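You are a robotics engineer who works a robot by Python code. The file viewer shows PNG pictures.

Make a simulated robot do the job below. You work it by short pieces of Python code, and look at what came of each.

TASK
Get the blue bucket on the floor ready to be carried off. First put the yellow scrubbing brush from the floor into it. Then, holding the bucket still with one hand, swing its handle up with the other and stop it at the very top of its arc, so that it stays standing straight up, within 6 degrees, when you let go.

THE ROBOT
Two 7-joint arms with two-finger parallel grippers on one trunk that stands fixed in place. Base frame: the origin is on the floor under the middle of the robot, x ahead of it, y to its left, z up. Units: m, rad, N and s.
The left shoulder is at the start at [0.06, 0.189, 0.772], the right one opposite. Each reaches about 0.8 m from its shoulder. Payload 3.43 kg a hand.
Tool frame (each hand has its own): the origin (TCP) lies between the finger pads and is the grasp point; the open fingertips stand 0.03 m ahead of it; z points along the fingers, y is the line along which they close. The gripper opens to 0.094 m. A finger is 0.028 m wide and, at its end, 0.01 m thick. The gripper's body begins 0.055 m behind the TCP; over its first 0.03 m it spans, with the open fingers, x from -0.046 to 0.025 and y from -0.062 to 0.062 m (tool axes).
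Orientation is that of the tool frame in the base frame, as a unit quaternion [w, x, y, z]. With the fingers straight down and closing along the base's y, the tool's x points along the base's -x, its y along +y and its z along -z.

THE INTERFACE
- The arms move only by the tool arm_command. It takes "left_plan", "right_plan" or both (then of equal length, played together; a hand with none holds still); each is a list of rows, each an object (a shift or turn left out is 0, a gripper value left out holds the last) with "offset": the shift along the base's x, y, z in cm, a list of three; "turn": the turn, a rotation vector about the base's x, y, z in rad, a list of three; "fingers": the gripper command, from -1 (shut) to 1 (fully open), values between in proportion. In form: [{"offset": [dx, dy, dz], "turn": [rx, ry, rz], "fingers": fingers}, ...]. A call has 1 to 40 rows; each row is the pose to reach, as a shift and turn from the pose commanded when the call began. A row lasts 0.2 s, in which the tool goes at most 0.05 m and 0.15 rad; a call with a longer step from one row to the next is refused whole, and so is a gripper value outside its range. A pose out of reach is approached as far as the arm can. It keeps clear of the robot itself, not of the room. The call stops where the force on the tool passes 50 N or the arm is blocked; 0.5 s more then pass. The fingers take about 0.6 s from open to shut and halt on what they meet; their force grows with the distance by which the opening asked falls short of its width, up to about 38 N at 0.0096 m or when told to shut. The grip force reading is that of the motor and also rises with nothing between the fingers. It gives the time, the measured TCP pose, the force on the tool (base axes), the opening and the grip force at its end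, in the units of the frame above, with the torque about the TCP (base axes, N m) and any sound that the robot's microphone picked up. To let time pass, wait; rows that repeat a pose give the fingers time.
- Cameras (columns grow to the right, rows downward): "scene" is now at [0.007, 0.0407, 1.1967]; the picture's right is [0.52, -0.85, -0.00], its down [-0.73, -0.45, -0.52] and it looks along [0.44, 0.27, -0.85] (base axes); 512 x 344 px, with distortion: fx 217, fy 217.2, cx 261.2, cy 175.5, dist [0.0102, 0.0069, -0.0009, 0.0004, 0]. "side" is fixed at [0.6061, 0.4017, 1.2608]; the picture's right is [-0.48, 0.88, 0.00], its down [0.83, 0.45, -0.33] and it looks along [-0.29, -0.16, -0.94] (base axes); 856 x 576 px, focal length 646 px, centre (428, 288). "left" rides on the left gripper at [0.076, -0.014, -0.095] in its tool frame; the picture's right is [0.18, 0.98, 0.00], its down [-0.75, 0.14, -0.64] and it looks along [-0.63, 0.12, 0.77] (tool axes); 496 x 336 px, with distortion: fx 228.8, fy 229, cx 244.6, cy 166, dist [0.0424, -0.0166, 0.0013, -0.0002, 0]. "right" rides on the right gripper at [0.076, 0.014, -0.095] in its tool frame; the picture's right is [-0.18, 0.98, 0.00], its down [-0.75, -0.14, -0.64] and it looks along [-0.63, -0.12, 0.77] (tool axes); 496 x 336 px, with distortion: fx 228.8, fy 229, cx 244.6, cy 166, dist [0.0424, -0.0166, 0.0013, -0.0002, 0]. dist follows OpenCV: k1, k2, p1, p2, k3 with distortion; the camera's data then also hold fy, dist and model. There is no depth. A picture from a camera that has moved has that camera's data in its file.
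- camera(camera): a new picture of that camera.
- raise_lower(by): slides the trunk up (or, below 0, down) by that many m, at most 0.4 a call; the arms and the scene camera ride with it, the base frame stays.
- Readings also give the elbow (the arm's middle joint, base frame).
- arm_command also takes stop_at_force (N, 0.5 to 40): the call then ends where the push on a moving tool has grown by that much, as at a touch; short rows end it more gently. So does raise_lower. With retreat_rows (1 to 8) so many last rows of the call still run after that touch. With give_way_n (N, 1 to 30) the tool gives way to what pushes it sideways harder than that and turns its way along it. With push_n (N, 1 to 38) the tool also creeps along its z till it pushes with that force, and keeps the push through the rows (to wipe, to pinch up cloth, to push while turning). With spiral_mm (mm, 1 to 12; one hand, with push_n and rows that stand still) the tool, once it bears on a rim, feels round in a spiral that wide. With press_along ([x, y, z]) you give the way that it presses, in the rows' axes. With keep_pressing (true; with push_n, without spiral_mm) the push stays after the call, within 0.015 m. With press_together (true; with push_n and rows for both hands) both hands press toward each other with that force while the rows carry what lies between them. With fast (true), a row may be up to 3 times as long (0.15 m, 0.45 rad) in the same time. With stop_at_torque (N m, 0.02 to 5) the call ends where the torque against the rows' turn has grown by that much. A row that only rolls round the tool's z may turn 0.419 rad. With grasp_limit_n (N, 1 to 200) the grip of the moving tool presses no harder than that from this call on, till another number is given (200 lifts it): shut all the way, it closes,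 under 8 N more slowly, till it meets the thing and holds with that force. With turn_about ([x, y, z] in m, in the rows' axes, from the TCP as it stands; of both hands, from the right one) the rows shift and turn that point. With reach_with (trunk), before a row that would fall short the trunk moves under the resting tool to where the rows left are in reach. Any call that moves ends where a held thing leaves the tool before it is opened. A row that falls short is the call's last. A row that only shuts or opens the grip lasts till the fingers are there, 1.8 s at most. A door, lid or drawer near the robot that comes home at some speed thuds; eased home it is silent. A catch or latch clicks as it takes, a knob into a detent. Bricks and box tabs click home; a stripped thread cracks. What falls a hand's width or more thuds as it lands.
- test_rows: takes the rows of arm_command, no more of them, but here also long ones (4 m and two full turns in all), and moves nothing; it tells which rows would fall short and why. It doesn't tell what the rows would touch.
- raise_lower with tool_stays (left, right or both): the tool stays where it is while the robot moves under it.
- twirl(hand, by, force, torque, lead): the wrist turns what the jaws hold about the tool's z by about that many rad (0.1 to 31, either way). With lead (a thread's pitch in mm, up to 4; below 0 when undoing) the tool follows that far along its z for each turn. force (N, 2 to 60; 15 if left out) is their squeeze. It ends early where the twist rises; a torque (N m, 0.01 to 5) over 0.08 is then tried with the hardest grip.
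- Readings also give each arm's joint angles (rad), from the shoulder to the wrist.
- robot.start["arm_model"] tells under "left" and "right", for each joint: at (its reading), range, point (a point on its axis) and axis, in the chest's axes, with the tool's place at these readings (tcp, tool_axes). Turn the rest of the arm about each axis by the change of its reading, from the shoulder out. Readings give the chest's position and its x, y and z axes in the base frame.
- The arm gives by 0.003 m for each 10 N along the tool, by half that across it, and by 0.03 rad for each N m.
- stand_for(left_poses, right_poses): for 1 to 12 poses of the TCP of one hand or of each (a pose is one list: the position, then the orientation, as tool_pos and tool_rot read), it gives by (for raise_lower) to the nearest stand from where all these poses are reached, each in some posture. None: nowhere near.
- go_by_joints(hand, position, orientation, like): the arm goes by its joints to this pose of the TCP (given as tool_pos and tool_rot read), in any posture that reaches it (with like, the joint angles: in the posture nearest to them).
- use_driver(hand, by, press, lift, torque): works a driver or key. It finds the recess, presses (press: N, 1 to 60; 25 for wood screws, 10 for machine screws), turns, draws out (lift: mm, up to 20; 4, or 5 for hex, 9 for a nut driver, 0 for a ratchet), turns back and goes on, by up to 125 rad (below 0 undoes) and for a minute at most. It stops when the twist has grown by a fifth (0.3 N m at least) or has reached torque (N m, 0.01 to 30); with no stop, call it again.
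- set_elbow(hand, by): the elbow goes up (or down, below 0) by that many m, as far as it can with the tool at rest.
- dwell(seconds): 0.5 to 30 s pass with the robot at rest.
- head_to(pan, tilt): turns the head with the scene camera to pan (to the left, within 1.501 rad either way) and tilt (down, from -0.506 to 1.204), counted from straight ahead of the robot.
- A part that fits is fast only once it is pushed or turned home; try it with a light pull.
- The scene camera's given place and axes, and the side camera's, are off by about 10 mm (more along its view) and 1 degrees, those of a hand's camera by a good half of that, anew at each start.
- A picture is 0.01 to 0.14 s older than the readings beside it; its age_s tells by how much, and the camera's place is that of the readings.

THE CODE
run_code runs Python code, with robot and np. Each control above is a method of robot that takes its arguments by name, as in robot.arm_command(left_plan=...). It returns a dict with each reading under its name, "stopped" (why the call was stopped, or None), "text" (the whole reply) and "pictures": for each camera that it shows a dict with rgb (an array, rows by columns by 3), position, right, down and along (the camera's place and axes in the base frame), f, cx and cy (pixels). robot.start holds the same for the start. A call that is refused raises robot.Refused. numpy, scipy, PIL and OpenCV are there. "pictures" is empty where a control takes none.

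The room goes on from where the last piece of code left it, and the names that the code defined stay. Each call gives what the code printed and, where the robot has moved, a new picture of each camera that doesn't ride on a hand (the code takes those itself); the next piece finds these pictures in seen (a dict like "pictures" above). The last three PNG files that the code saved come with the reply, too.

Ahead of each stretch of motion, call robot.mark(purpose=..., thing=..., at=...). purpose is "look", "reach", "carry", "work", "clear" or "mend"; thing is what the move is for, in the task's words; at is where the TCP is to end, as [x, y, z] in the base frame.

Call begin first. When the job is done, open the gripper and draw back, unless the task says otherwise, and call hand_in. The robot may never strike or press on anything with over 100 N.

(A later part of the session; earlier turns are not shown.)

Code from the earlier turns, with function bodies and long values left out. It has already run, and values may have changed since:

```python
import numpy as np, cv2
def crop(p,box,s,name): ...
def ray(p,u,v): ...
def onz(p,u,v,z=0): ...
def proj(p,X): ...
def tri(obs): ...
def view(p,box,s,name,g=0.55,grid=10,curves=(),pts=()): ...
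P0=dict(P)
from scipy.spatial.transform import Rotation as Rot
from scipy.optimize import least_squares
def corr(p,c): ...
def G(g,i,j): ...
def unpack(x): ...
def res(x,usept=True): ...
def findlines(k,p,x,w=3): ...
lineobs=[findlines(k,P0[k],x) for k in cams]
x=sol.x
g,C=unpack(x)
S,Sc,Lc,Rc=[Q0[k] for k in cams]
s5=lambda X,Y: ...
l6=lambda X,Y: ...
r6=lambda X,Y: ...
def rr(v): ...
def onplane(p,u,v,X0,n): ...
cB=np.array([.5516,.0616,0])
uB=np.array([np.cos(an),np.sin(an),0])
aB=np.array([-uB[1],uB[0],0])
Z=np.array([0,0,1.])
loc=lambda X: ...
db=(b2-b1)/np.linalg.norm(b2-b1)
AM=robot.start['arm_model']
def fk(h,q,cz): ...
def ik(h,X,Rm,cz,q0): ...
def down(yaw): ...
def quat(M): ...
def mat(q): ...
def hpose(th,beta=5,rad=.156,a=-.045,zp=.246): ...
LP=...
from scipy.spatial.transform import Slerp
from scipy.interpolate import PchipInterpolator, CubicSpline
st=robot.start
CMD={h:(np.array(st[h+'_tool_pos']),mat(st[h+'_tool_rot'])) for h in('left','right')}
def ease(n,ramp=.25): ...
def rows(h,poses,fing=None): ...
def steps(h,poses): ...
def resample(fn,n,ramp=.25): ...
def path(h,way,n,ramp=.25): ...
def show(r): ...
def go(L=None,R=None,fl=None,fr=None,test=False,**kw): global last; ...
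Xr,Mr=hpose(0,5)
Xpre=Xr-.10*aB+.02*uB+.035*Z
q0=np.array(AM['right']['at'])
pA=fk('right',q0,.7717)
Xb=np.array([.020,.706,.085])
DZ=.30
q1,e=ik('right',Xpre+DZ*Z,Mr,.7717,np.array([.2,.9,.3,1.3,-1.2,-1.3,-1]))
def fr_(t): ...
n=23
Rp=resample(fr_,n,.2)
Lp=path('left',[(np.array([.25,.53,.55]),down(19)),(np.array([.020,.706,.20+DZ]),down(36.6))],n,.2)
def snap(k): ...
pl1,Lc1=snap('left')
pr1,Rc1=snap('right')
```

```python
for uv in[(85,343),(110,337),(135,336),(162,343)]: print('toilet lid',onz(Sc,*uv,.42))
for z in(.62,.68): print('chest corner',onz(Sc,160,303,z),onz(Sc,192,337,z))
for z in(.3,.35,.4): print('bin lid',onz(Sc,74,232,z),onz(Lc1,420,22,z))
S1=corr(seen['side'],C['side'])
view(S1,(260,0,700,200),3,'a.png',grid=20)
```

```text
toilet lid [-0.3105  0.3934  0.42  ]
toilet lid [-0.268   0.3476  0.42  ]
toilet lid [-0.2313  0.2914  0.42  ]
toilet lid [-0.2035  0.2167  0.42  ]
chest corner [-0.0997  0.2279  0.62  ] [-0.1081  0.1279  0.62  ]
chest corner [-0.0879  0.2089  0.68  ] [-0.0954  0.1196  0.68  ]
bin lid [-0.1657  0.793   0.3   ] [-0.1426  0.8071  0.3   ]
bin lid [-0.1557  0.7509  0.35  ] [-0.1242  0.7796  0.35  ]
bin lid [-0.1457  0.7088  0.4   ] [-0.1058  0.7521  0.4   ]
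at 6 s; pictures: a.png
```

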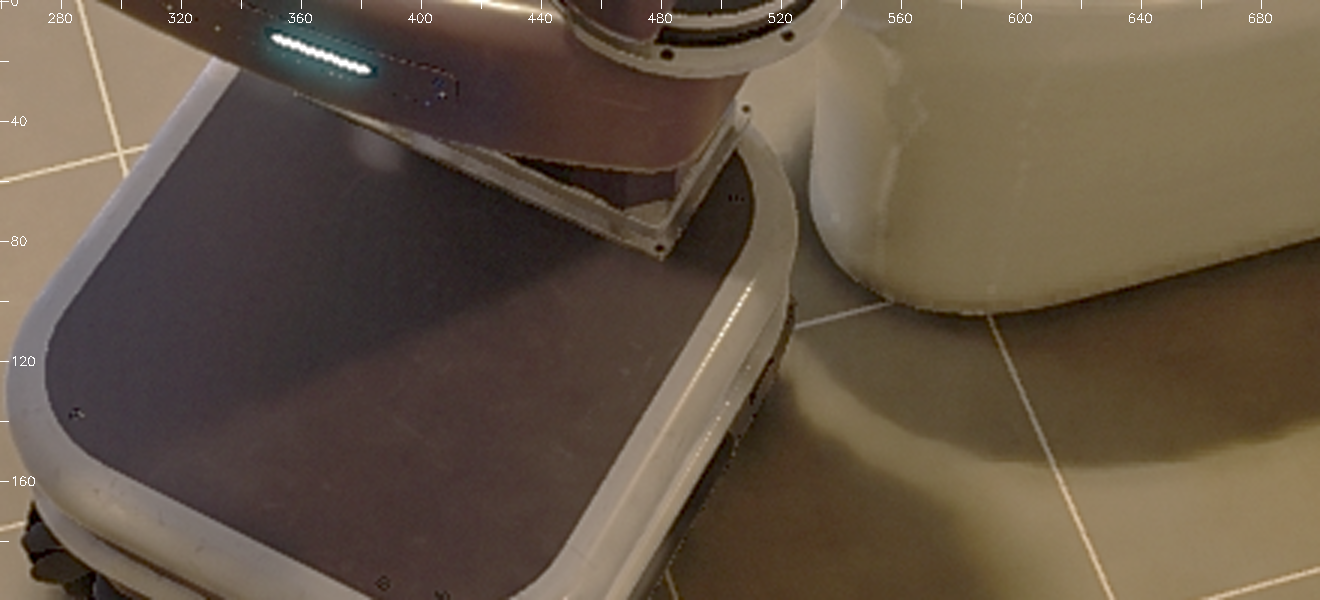

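```python
r=robot.raise_lower(by=-DZ); print(r['text'])
for h in CMD: CMD[h]=(CMD[h][0]-DZ*Z,CMD[h][1])
print(CMD)
pl2,Lc2=snap('left'); pr2,Rc2=snap('right')
bar=np.array([Xb+t*db for t in np.linspace(-.05,.05,11)])
view(Lc2,(100,0,400,200),4,'a.png',grid=10,curves=[bar])
ph=np.linspace(0,2*np.pi,181); rimc=np.array([cB+[.139*np.cos(t),.139*np.sin(t),.26] for t in ph])
sl=np.array([cB+.147*uB+.241*Z+t*aB for t in np.linspace(-.044,.044,9)])
view(Rc2,(0,0,496,336),3,'b.png',grid=20,curves=[rimc,sl])
```

```text
t: 11.2
left_tool_pos: [0.0185, 0.7046, 0.2004]
left_tool_rot: [0.0, -0.312, 0.95, 0.0]
left_ft_force: [0.2, 0.2, 0.3]
left_wrist_torque: [-0.01, 0.0, -0.01]
left_finger_gap: 0.0695
left_grip_force: 0.0
left_joint angles: [1.651, 1.035, 0.236, 1.066, 0.002, 0.806, -1.018]
left_elbow: [0.0349, 0.4854, 0.5703]
right_tool_pos: [0.6107, -0.1594, 0.2833]
right_tool_rot: [0.684, -0.682, 0.186, -0.182]
right_ft_force: [0.9, -0.3, 0.1]
right_wrist_torque: [-0.02, -0.01, 0.03]
right_finger_gap: 0.0558
right_grip_force: 0.0
right_joint angles: [0.319, 1.168, 0.431, 1.007, -1.393, -1.468, -1.038]
right_elbow: [0.3508, -0.2845, 0.4976]
trunk travel left (down, up): [-0.044, 0.946]
chest position: [0.0005, 0.0016, 0.474]
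chest axes: [[1.0, 0.0, -0.0009], [0.0, 1.0, -0.0012], [0.0009, 0.0012, 1.0]]
head pan, tilt: [0.553, 1.025]
{'left': (array([0.02 , 0.706, 0.2  ]), array([[-0.8028, -0.5962,  0.    ],
       [-0.5962,  0.8028,  0.    ],
       [-0.    ,  0.    , -1.    ]])), 'right': (array([ 0.6123, -0.1582,  0.281 ]), array([[ 0.8653, -0.    ,  0.5013],
       [-0.5013, -0.    ,  0.8653],
       [ 0.    , -1.    , -0.    ]]))}
at 11 s; pictures: scene, side, a.png, b.png
```

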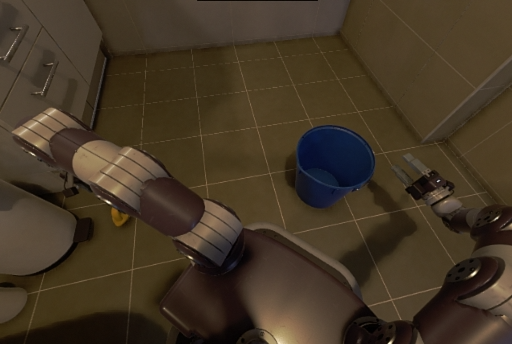

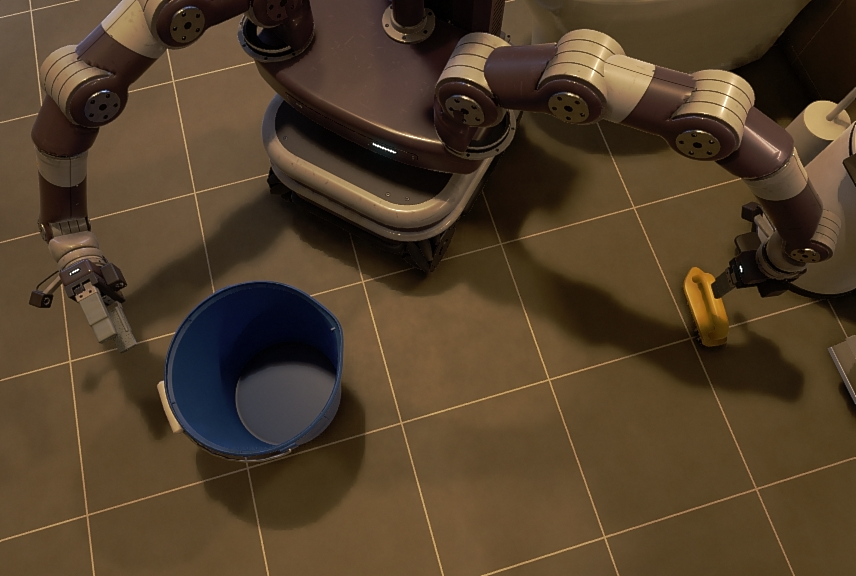

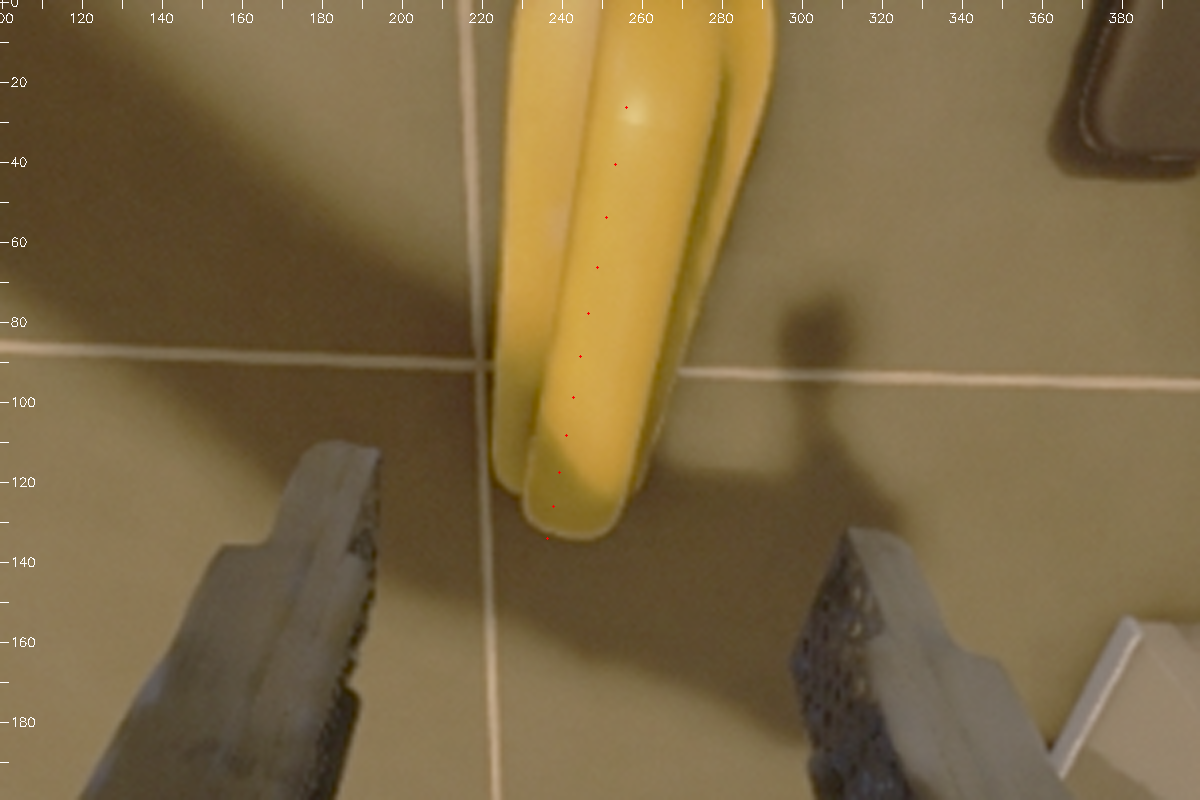

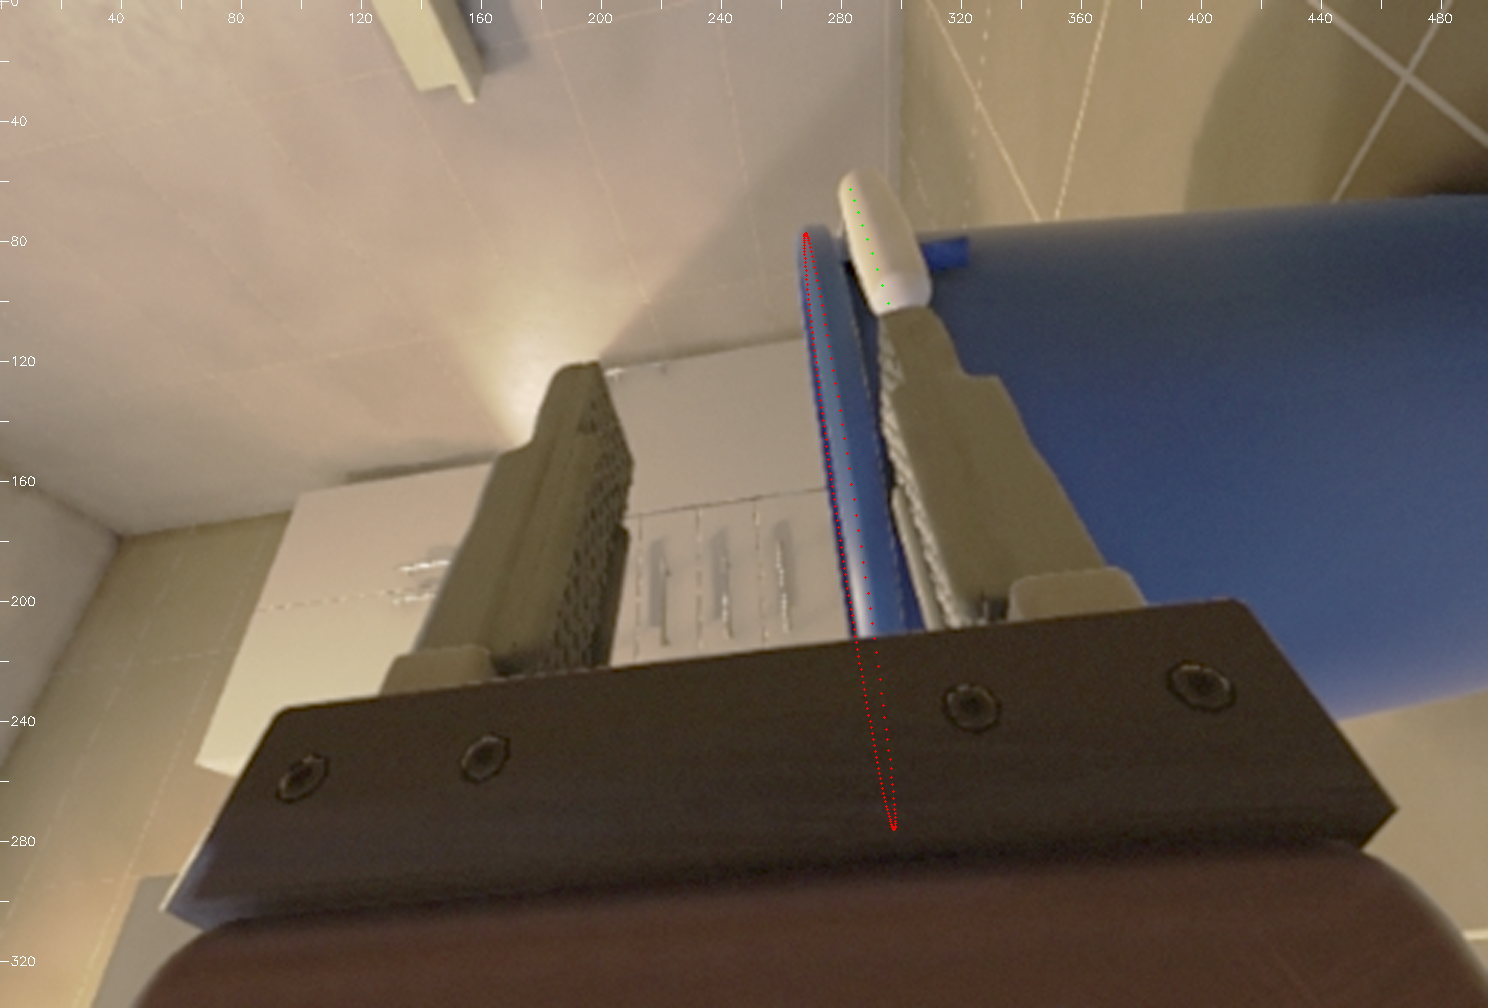

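```python
ps2=seen['scene']; pside2=seen['side']
lineobs+= [findlines(k,p,x) for k,p in(('left',pl1),('left',pl2),('right',pr1),('right',pr2))]
lineobs=[l for l in lineobs if len(l[2])>3]
def recal():
    global x,g,C
    sol=least_squares(lambda x:res(x,False),x); x=sol.x; g,C=unpack(x); print(g)
    for k,p,I,J,UV,N in lineobs:
        e=((proj(corr(p,C[k]),G(g,I,J))-UV)*N).sum(1); print(k,len(e),np.median(abs(e)).round(2),C[k].round(4))
recal()
S=corr(P0['side'],C['side']); Lc2=corr(pl2,C['left']); Lc1=corr(pl1,C['left'])
o,d1=ray(Lc2,261,35); _,d2=ray(Lc2,247,103); nrm=np.cross(d1,d2); nrm/=np.linalg.norm(nrm)
for uv in[(709,278),(715.3,302),(722.5,329)]: print(onplane(S,*uv,o,nrm))
print(onz(Lc2,261,35,.072),onz(Lc2,247,103,.072), np.linalg.norm(onz(Lc2,240,70,.072)-onz(Lc2,267.5,75,.072)))
print('body',onz(Lc2,225.5,50,.035),onz(Lc2,279,60,.035),onz(Lc2,241,125,.035),onz(S,694.5,267,.034))
```

```text
[0.4966 0.2837 0.7853 0.301 ]
side 230 0.03 [ 0.0079  0.0039 -0.0017 -0.006  -0.0053  0.0004]
scene 160 0.07 [-0.0056 -0.0002  0.0131 -0.0135  0.0157 -0.0231]
left 166 0.09 [-0.0022 -0.0023 -0.0012 -0.0041  0.0008  0.0025]
right 119 0.07 [-0.0014  0.0012 -0.004  -0.0106  0.0014 -0.001 ]
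left 102 0.23 [-0.0022 -0.0023 -0.0012 -0.0041  0.0008  0.0025]
left 45 0.3 [-0.0022 -0.0023 -0.0012 -0.0041  0.0008  0.0025]
right 62 0.13 [-0.0014  0.0012 -0.004  -0.0106  0.0014 -0.001 ]
right 21 0.17 [-0.0014  0.0012 -0.004  -0.0106  0.0014 -0.001 ]
[-0.0248  0.6785  0.0792]
[0.014  0.7073 0.0762]
[0.0568 0.7391 0.0735]
[-0.0167  0.6853  0.072 ] [0.0336 0.7222 0.072 ] 0.026538073812009157
body [0.0219 0.6772 0.035 ] [-0.0127  0.7228  0.035 ] [0.0709 0.7518 0.035 ] [-0.0572  0.6545  0.034 ]
at 11 s; pictures: none, as the robot has not moved
```

```python
Xg=np.array([.0128,.707,.079])
robot.mark(purpose='reach',thing='yellow scrubbing brush',at=list(Xg))
Lp=path('left',[(Xg,down(36.4))],7,.35)
r=go(Lp+[Lp[-1]],fl=[.5,.5,.45,.4,.3,.2,.1,-1],grasp_limit_n=25)
pl3,Lc3=snap('left'); view(Lc3,(0,0,496,336),2,'a.png',grid=20)
```

```text
t: 14.1
left_tool_pos: [0.0114, 0.7059, 0.08]
left_tool_rot: [0.0, -0.312, 0.95, 0.0]
left_ft_force: [-0.2, 0.0, 0.9]
left_wrist_torque: [0.04, -0.03, 0.02]
left_finger_gap: 0.0294
left_grip_force: 22.4
left_joint angles: [1.663, 1.382, 0.211, 0.824, 0.0, 0.721, -1.028]
left_elbow: [0.0314, 0.498, 0.4688]
right_tool_pos: [0.6107, -0.1594, 0.2829]
right_tool_rot: [0.684, -0.682, 0.185, -0.181]
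right_ft_force: [0.1, 0.8, -0.6]
right_wrist_torque: [-0.01, 0.05, 0.0]
right_finger_gap: 0.0558
right_grip_force: 0.0
right_joint angles: [0.319, 1.169, 0.429, 1.005, -1.393, -1.468, -1.038]
right_elbow: [0.349, -0.2849, 0.4976]
left joints allow a turn about the tool's z of: [1.92, -4.014]
trunk travel left (down, up): [-0.044, 0.946]
chest position: [0.0005, 0.0016, 0.474]
chest axes: [[1.0, 0.0, -0.0009], [0.0, 1.0, -0.0012], [0.0009, 0.0012, 1.0]]
head pan, tilt: [0.553, 1.025]
at 14 s; pictures: scene, side, a.png
```

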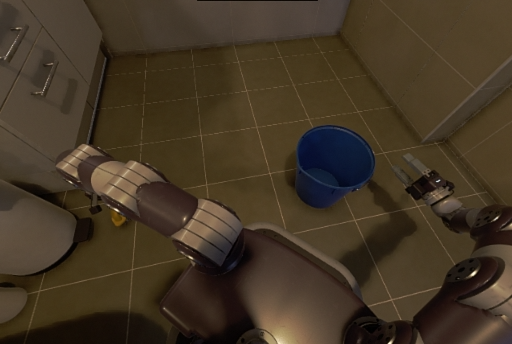

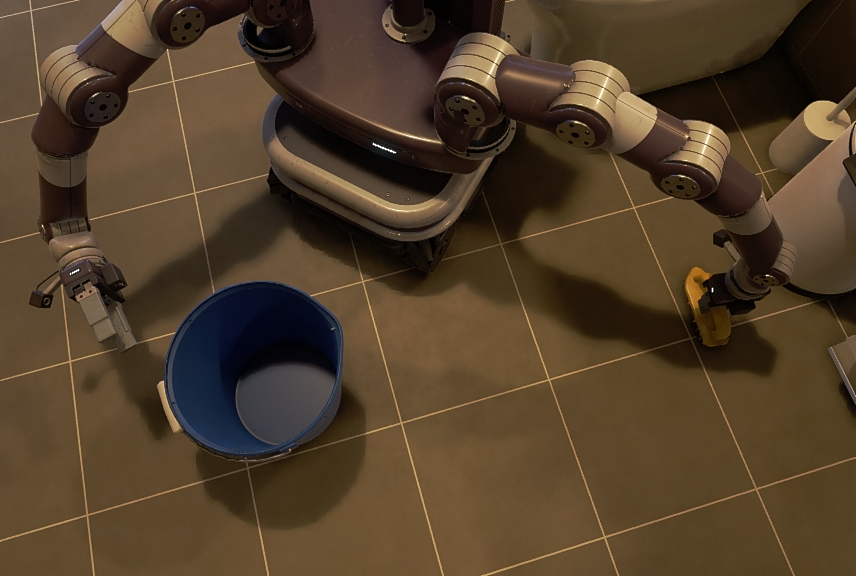

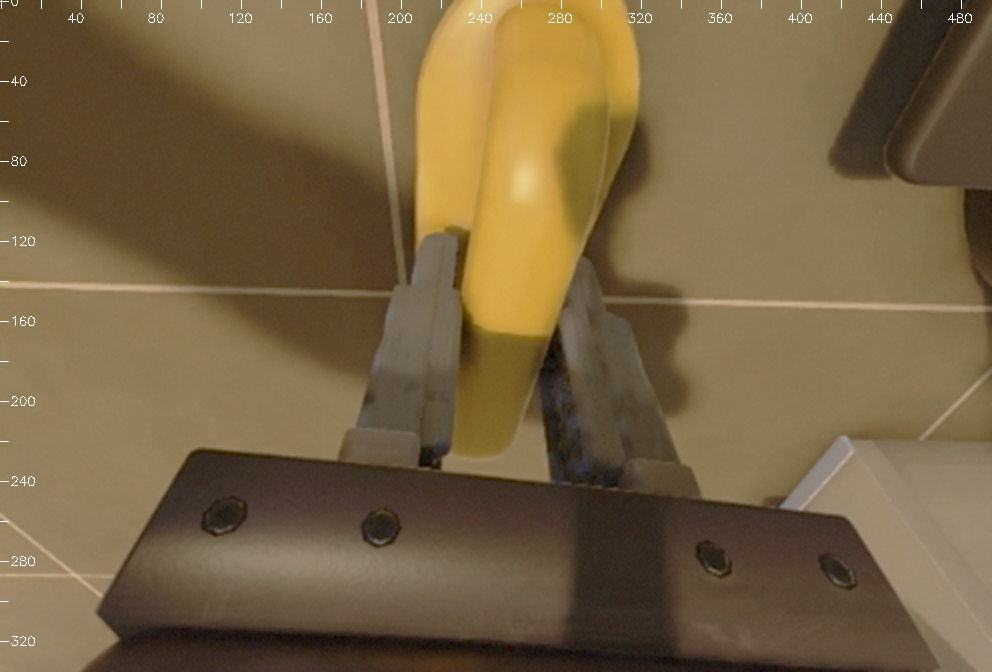

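```python
def lean(X,yaw,deg):
    d=X[:2]-[.06,.189]; d=d/np.linalg.norm(d); return X,Rot.from_rotvec(np.radians(deg)*np.array([d[1],-d[0],0])).as_matrix()@down(yaw)
Xo=np.array([.556,.063,.375])
Lp=path('left',[(np.array([.025,.70,.15]),down(36)),lean(np.array([.27,.56,.31]),29,4),lean(np.array([.47,.29,.39]),21,9),lean(Xo,17,7)],28,.2)
print(steps('left',Lp))
t=robot.test_rows(left_plan=rows('left',Lp))['text']; print(t)
if t.startswith('every row'):
    robot.mark(purpose='carry',thing='yellow scrubbing brush',at=[.556,.063,.086])
    r=go(Lp)
    pl4,Lc4=snap('left'); view(Lc4,(0,0,496,336),2,'a.png',grid=20,curves=[rimc])
```

```text
(np.float64(0.0416), 0.022897316342512554)
every row is in reach
t: 16.1
left_tool_pos: [0.1, 0.6601, 0.2258]
left_tool_rot: [0.01, -0.286, 0.958, 0.01]
left_ft_force: [-1.3, -0.6, -0.9]
left_wrist_torque: [0.0, 0.0, -0.01]
left_finger_gap: 0.0
left_grip_force: 8.4
left_joint angles: [1.494, 0.782, 0.365, 1.321, 0.019, 0.646, -0.93]
left_elbow: [0.0823, 0.4568, 0.6207]
right_tool_pos: [0.6107, -0.1594, 0.2828]
right_tool_rot: [0.683, -0.682, 0.186, -0.182]
right_ft_force: [0.4, -0.4, 0.8]
right_wrist_torque: [0.02, 0.03, 0.0]
right_finger_gap: 0.0558
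right_grip_force: 0.0
right_joint angles: [0.319, 1.169, 0.429, 1.005, -1.393, -1.468, -1.04]
right_elbow: [0.3486, -0.2844, 0.4961]
left joints allow a turn about the tool's z of: [1.92, -3.84]
trunk travel left (down, up): [-0.047, 0.943]
chest position: [0.0006, 0.0015, 0.474]
chest axes: [[1.0, 0.0, -0.0012], [0.0, 1.0, -0.0011], [0.0012, 0.0011, 1.0]]
head pan, tilt: [0.553, 1.025]
stopped in row 7 (left hand): the held thing left the tool; the commanded pose is now the measured one
at 16 s; pictures: scene, side, a.png
```

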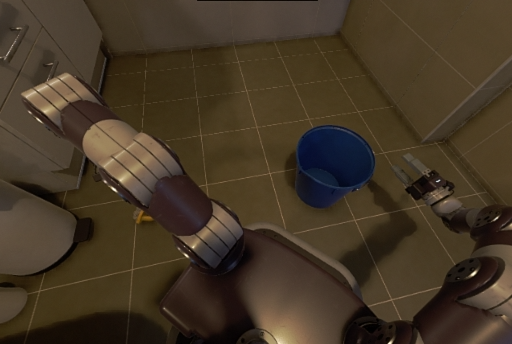

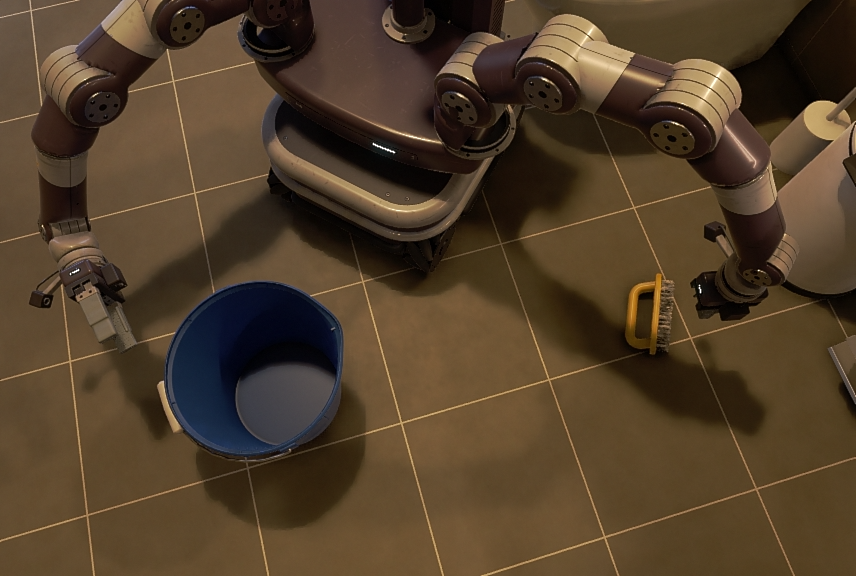

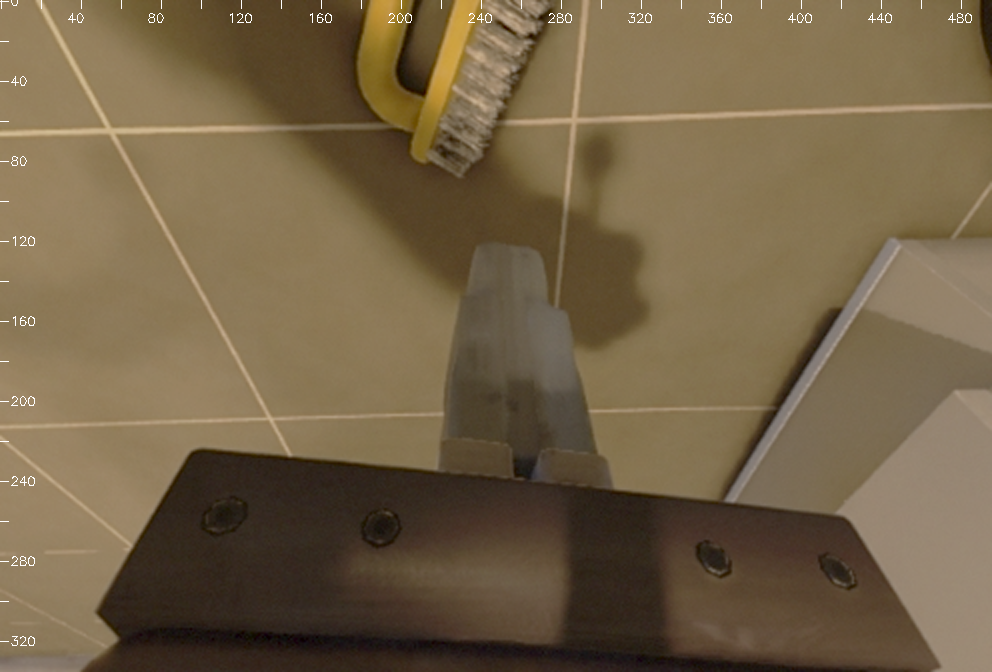

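```python
pside4=seen['side']; S4=corr(pside4,C['side'])
view(S4,(605,260,695,370),10,'a.png',grid=5)
view(Lc4,(150,0,300,110),8,'b.png',grid=5)
view(Lc3,(160,0,360,250),5,'c.png',grid=10)
Xt=np.array([0.0114, 0.7059, 0.08]);Mt=down(36.4)
for uv in[(228,117),(291,128)]:
    print(Mt.T@(onplane(Lc3,*uv,Xt+.014*Mt[:,0],Mt[:,0])-Xt))
for uv in[(234,135),(287,140),(240,80),(302,85)]: print(Mt.T@(onz(Lc3,*uv,.077)-Xt))
```

```text
[ 0.014  -0.0141  0.0235]
[0.014  0.0232 0.0227]
[ 0.0158 -0.0102  0.003 ]
[0.0177 0.0167 0.003 ]
[ 0.043  -0.0119  0.003 ]
[0.0457 0.0144 0.003 ]
at 16 s; pictures: a.png, b.png, c.png
```

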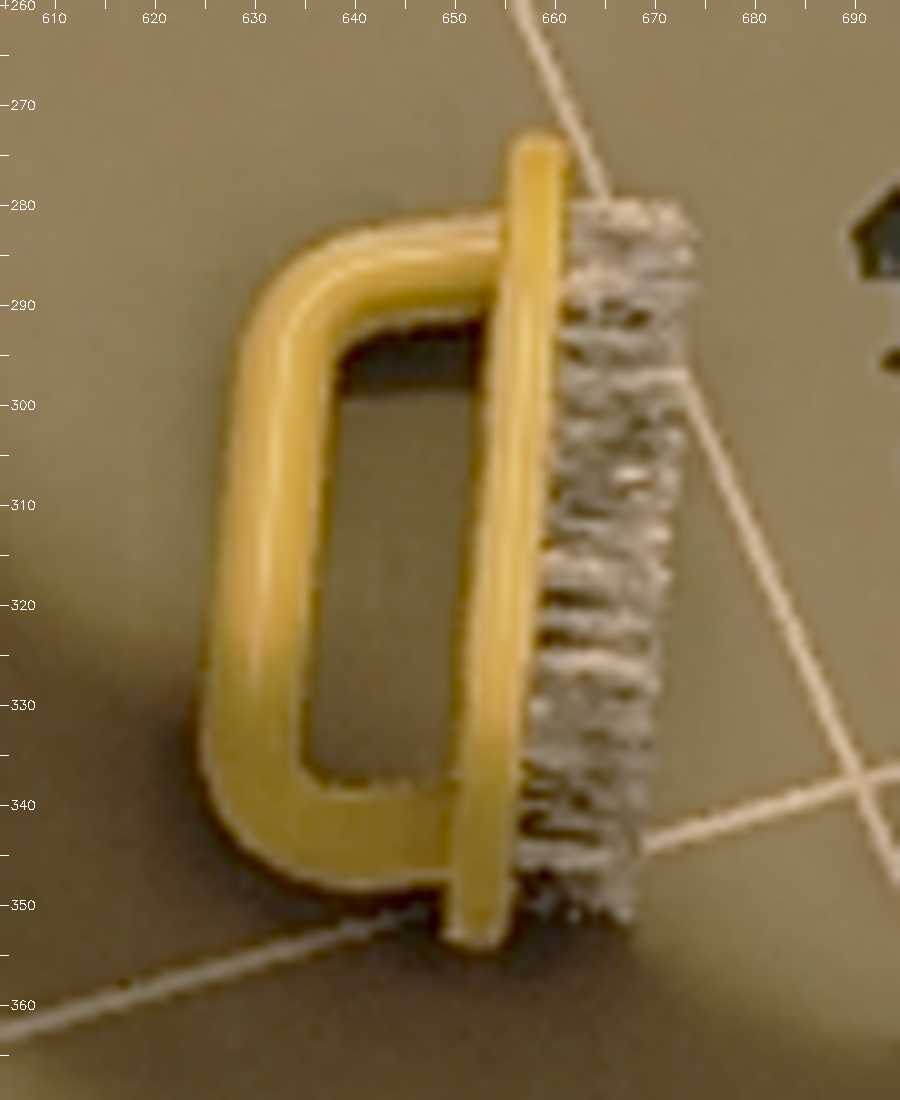

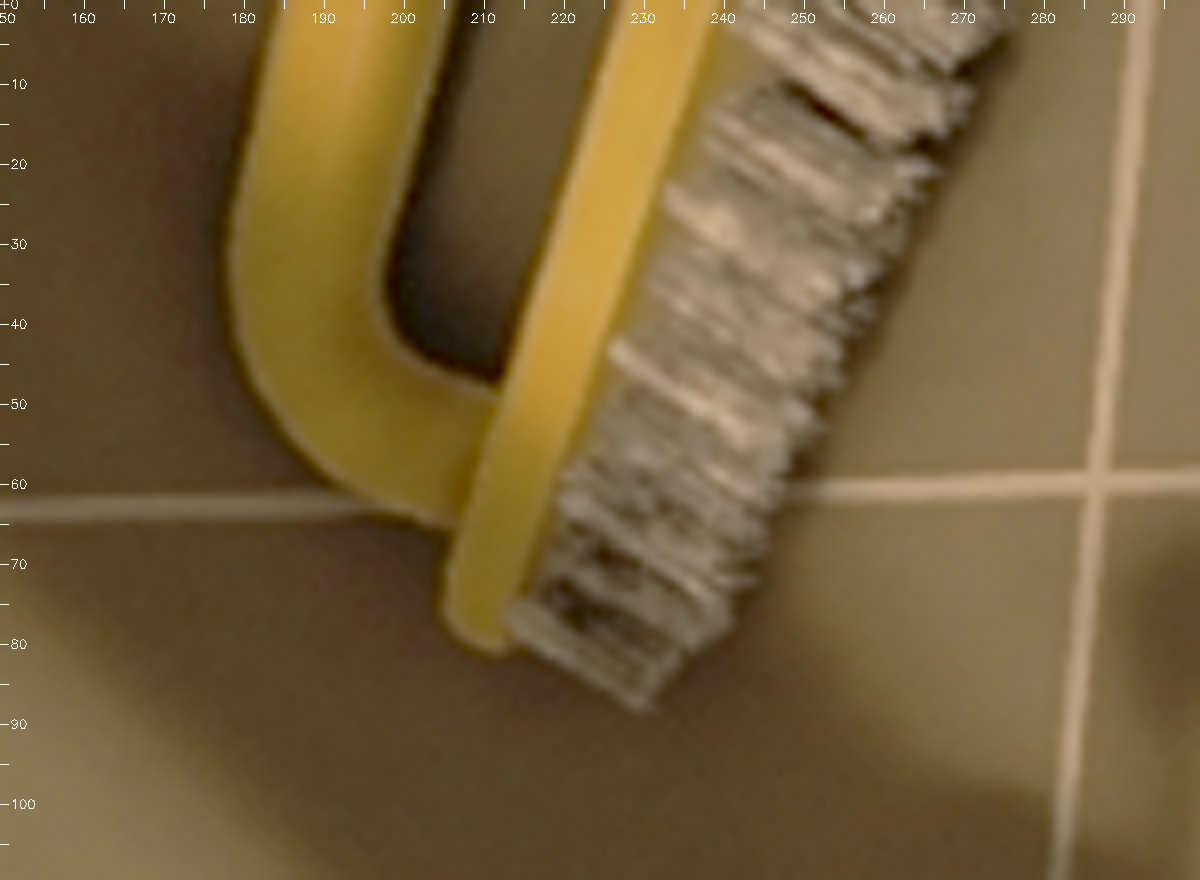

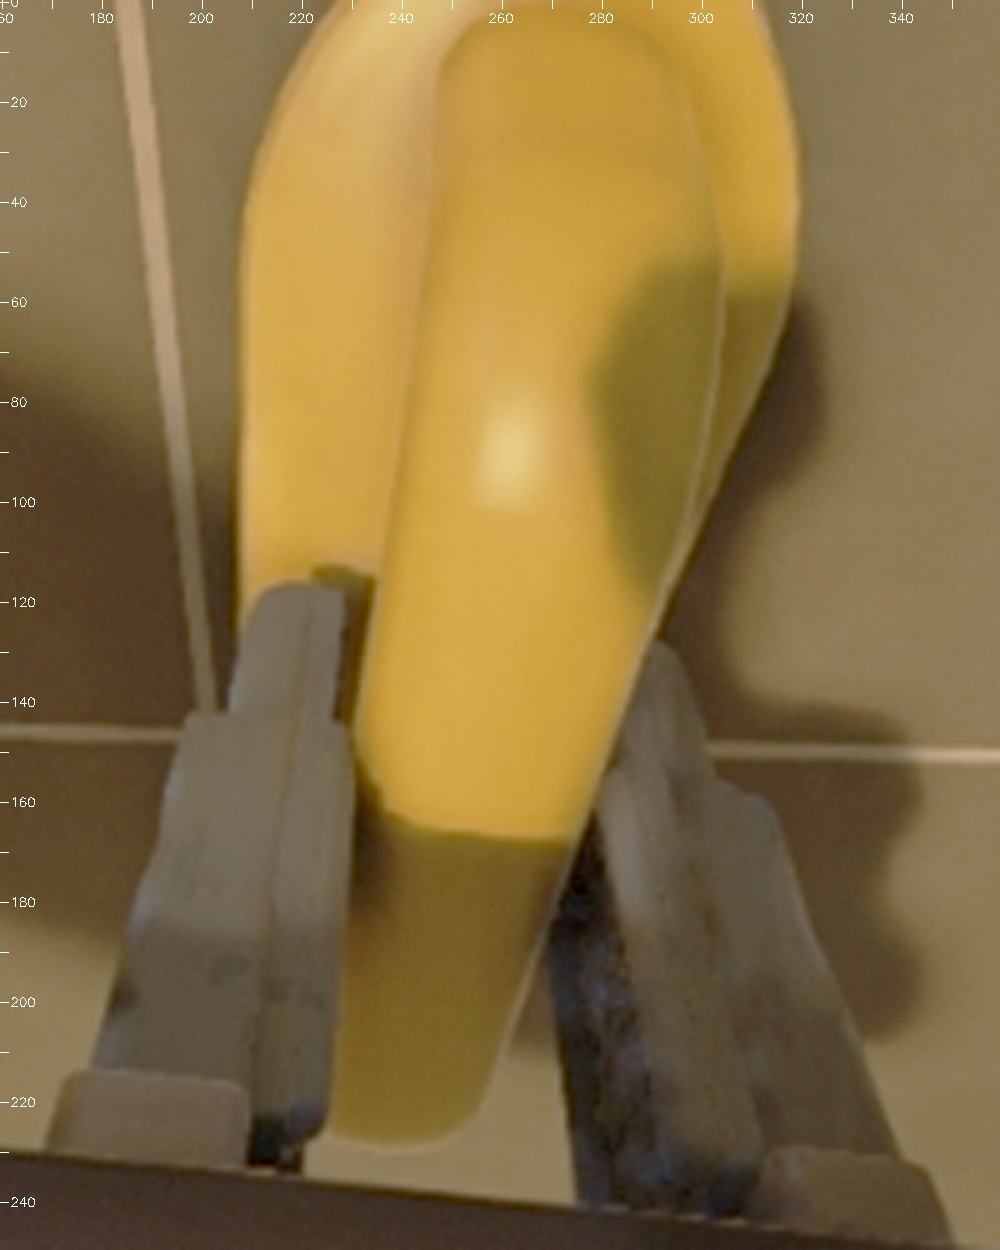

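```python
def plane(p,a,b):
    o,d1=ray(p,*a);_,d2=ray(p,*b);n_=np.cross(d1,d2);return o,n_/np.linalg.norm(n_)
o,n_=plane(Lc4,(231.5,5),(212.5,66))
e1=onplane(S4,656.8,295,o,n_);e2=onplane(S4,653.2,340,o,n_);print('body edge',e1,e2)
o,n_=plane(Lc4,(194.5,1),(188.7,27))
h1=onplane(S4,632.6,298,o,n_);h2=onplane(S4,629.6,332,o,n_);print('bar',h1,h2)
for z in(.05,.056): print(onz(S4,656.8,295,z),onz(S4,653.2,340,z),onz(Lc4,231.5,5,z),onz(Lc4,212.5,66,z))
for z in(.013,): print(onz(S4,632.6,298,z),onz(S4,629.6,332,z),onz(Lc4,194.5,1,z),onz(Lc4,188.7,27,z))
print('hole',onz(S4,646,291,.022),onz(S4,642.5,338.5,.022),onz(S4,636.5,315,.016),onz(S4,651.3,315,.026))
print('ends',onz(S4,658.5,272.5,.028),onz(S4,652,354.5,.005),onz(Lc4,210.5,81,.05))
print('bristle',onz(S4,671,315,.06),onz(Lc4,258,38,.06))
```

```text
body edge [0.0456 0.6068 0.0567] [0.1277 0.6381 0.0423]
bar [0.0576 0.5726 0.0194] [0.1231 0.5963 0.012 ]
[0.0425 0.6079 0.05  ] [0.1307 0.6367 0.05  ] [0.0706 0.6164 0.05  ] [0.1269 0.6377 0.05  ]
[0.0453 0.6069 0.056 ] [0.1331 0.6355 0.056 ] [0.0699 0.616  0.056 ] [0.125  0.6369 0.056 ]
[0.0548 0.5734 0.013 ] [0.1235 0.5961 0.013 ] [0.0997 0.5876 0.013 ] [0.1241 0.5967 0.013 ]
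hole [0.032  0.5901 0.022 ] [0.127  0.6223 0.022 ] [0.0855 0.5939 0.016 ] [0.0755 0.6182 0.026 ]
ends [-0.0142  0.5961  0.028 ] [0.1417 0.6543 0.005 ] [0.1418 0.6464 0.05  ]
bristle [0.0719 0.6458 0.06  ] [0.0712 0.6527 0.06  ]
at 16 s; pictures: none, as the robot has not moved
```

```python
yb=np.radians(19.5); d_=np.array([np.cos(yb),np.sin(yb),0]); n_=np.array([-d_[1],d_[0],0]); tau=np.radians(18)
Mg=Rot.from_rotvec(tau*d_).as_matrix()@down(19.5); Xg=.275*d_+.571*n_+.049*Z
robot.mark(purpose='mend',thing='yellow scrubbing brush',at=list(Xg))
Lp=path('left',[(Xg-.058*Mg[:,2],Mg)],8,.35); print(steps('left',Lp),Xg)
r=go(Lp,fl=.18,grasp_limit_n=200)
pl5,Lc5=snap('left')
fingers=lambda X,M,gap:np.array([X+M@[a,s*(gap/2+t),.03] for s in(-1,1) for t in(0,.01) for a in np.linspace(-.012,.012,7)])
mdl=np.array([s*d_+nn*n_+z*Z for s in np.linspace(.23,.32,10) for nn,z in((.5208,.013),(.557,.054),(.588,.062))])
view(Lc5,(100,0,400,240),4,'a.png',grid=10,curves=[mdl,fingers(Xg,Mg,.055)])
```

```text
(np.float64(0.0221), 0.06356712930645551) [0.0686 0.63   0.049 ]
t: 18.2
left_tool_pos: [0.0737, 0.6128, 0.1045]
left_tool_rot: [-0.027, -0.167, 0.973, 0.155]
left_ft_force: [-0.1, -0.3, 0.2]
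left_wrist_torque: [0.01, -0.01, -0.01]
left_finger_gap: 0.0556
left_grip_force: 0.1
left_joint angles: [1.477, 0.572, 1.229, 0.963, -0.977, 0.159, -0.18]
left_elbow: [0.0826, 0.421, 0.5386]
right_tool_pos: [0.6103, -0.1599, 0.2828]
right_tool_rot: [0.684, -0.682, 0.185, -0.181]
right_ft_force: [-0.3, 1.2, -0.1]
right_wrist_torque: [-0.01, 0.01, 0.03]
right_finger_gap: 0.0558
right_grip_force: 0.0
right_joint angles: [0.319, 1.169, 0.429, 1.005, -1.393, -1.468, -1.04]
right_elbow: [0.3492, -0.2868, 0.5002]
left joints allow a turn about the tool's z of: [4.363, -3.665]
trunk travel left (down, up): [-0.047, 0.943]
chest position: [0.0007, 0.0014, 0.474]
chest axes: [[1.0, 0.0, -0.0012], [0.0, 1.0, -0.0008], [0.0012, 0.0008, 1.0]]
head pan, tilt: [0.553, 1.025]
at 18 s; pictures: scene, side, a.png
```

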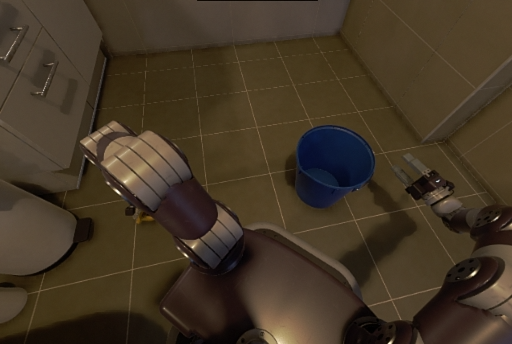

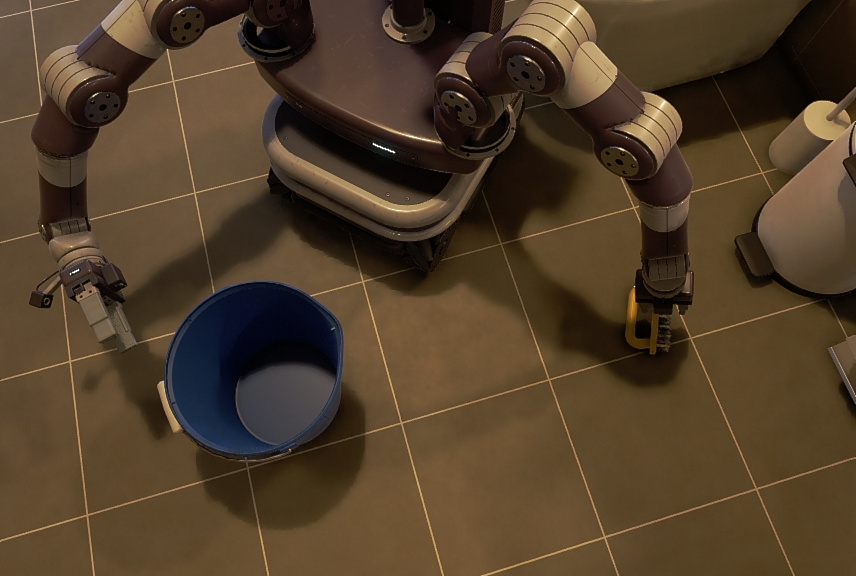

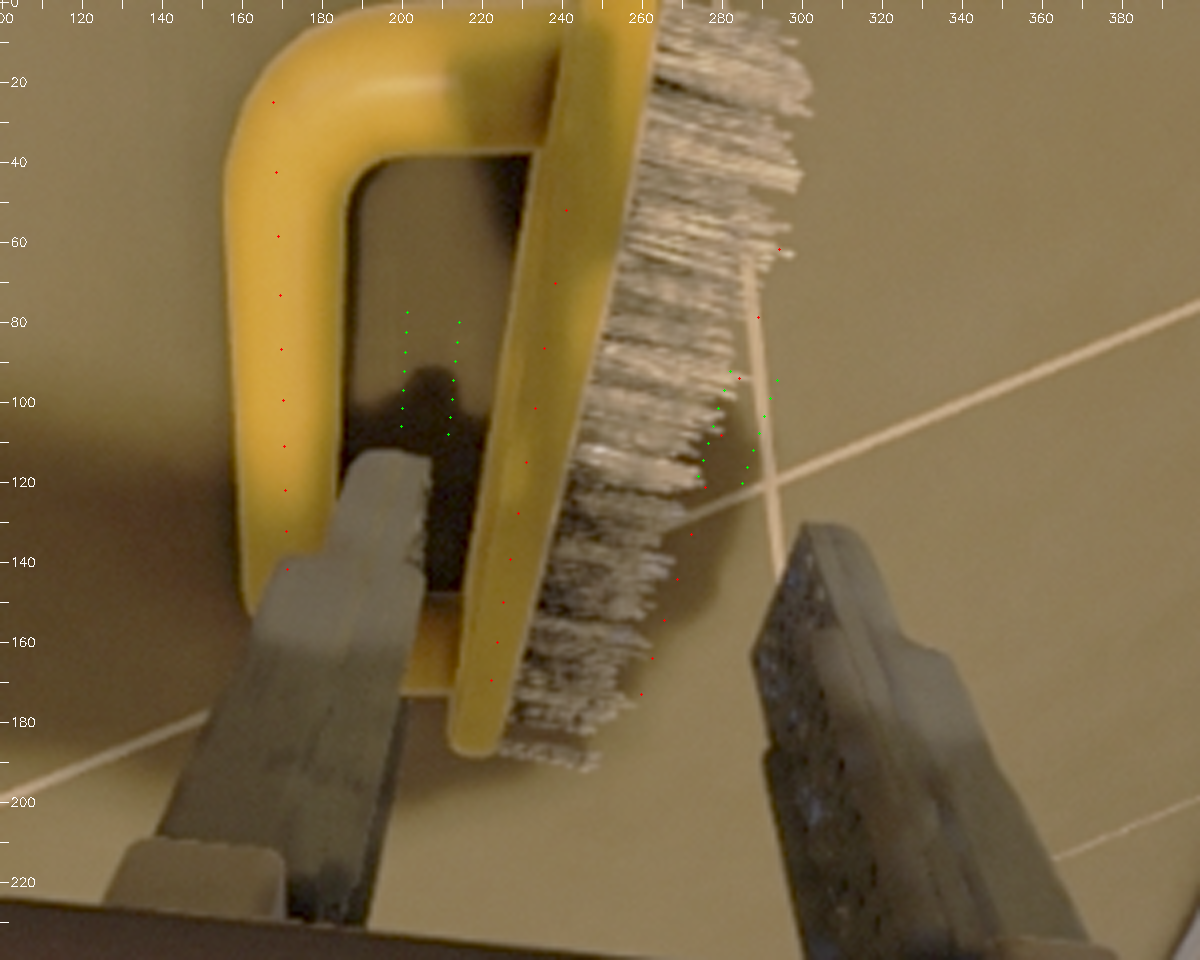

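```python
Lp=path('left',[(Xg,Mg)],8,.2)
r=go(Lp,stop_at_force=5)
if r['stopped'] is None:
    r=go([(Xg,Mg)],fl=-1)
pl6,Lc6=snap('left'); view(Lc6,(100,0,400,260),4,'a.png',grid=10)
```

```text
t: 21.1
left_tool_pos: [0.0681, 0.6292, 0.0492]
left_tool_rot: [-0.028, -0.167, 0.973, 0.155]
left_ft_force: [0.9, -0.5, -0.7]
left_wrist_torque: [-0.01, -0.02, 0.03]
left_finger_gap: 0.0556
left_grip_force: 0.0
left_joint angles: [1.496, 0.848, 1.14, 0.778, -0.986, 0.152, -0.192]
left_elbow: [0.0789, 0.4382, 0.4825]
right_tool_pos: [0.6103, -0.1599, 0.2828]
right_tool_rot: [0.684, -0.682, 0.185, -0.181]
right_ft_force: [0.9, -0.4, 0.2]
right_wrist_torque: [-0.04, 0.01, 0.03]
right_finger_gap: 0.0558
right_grip_force: 0.1
right_joint angles: [0.319, 1.169, 0.429, 1.005, -1.393, -1.468, -1.04]
right_elbow: [0.3492, -0.2868, 0.5002]
left joints allow a turn about the tool's z of: [4.363, -3.84]
trunk travel left (down, up): [-0.047, 0.943]
chest position: [0.0006, 0.0014, 0.474]
chest axes: [[1.0, 0.0, -0.0011], [0.0, 1.0, -0.0009], [0.0011, 0.0009, 1.0]]
head pan, tilt: [0.553, 1.025]
t: 22.0
left_tool_pos: [0.0681, 0.6295, 0.0493]
left_tool_rot: [-0.028, -0.167, 0.973, 0.155]
left_ft_force: [-0.7, -0.4, -0.3]
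left_mean force: [-0.22, 0.14, 0.39]
left_wrist_torque: [0.01, -0.05, 0.06]
left_finger_gap: 0.0403
left_grip_force: 37.8
left_joint angles: [1.494, 0.848, 1.138, 0.78, -0.984, 0.154, -0.192]
left_elbow: [0.0789, 0.4382, 0.4825]
right_tool_pos: [0.6103, -0.1599, 0.2828]
right_tool_rot: [0.684, -0.682, 0.185, -0.181]
right_ft_force: [-0.1, 0.7, 0.1]
right_mean force: [-0.23, -0.11, 0.21]
right_wrist_torque: [0.0, -0.03, -0.02]
right_finger_gap: 0.0558
right_grip_force: 0.1
right_joint angles: [0.319, 1.169, 0.429, 1.005, -1.393, -1.468, -1.04]
right_elbow: [0.3492, -0.2868, 0.5002]
left joints allow a turn about the tool's z of: [4.363, -3.84]
trunk travel left (down, up): [-0.047, 0.943]
chest position: [0.0006, 0.0014, 0.474]
chest axes: [[1.0, 0.0, -0.0011], [0.0, 1.0, -0.0009], [0.0011, 0.0009, 1.0]]
head pan, tilt: [0.553, 1.025]
at 22 s; pictures: scene, side, a.png
```

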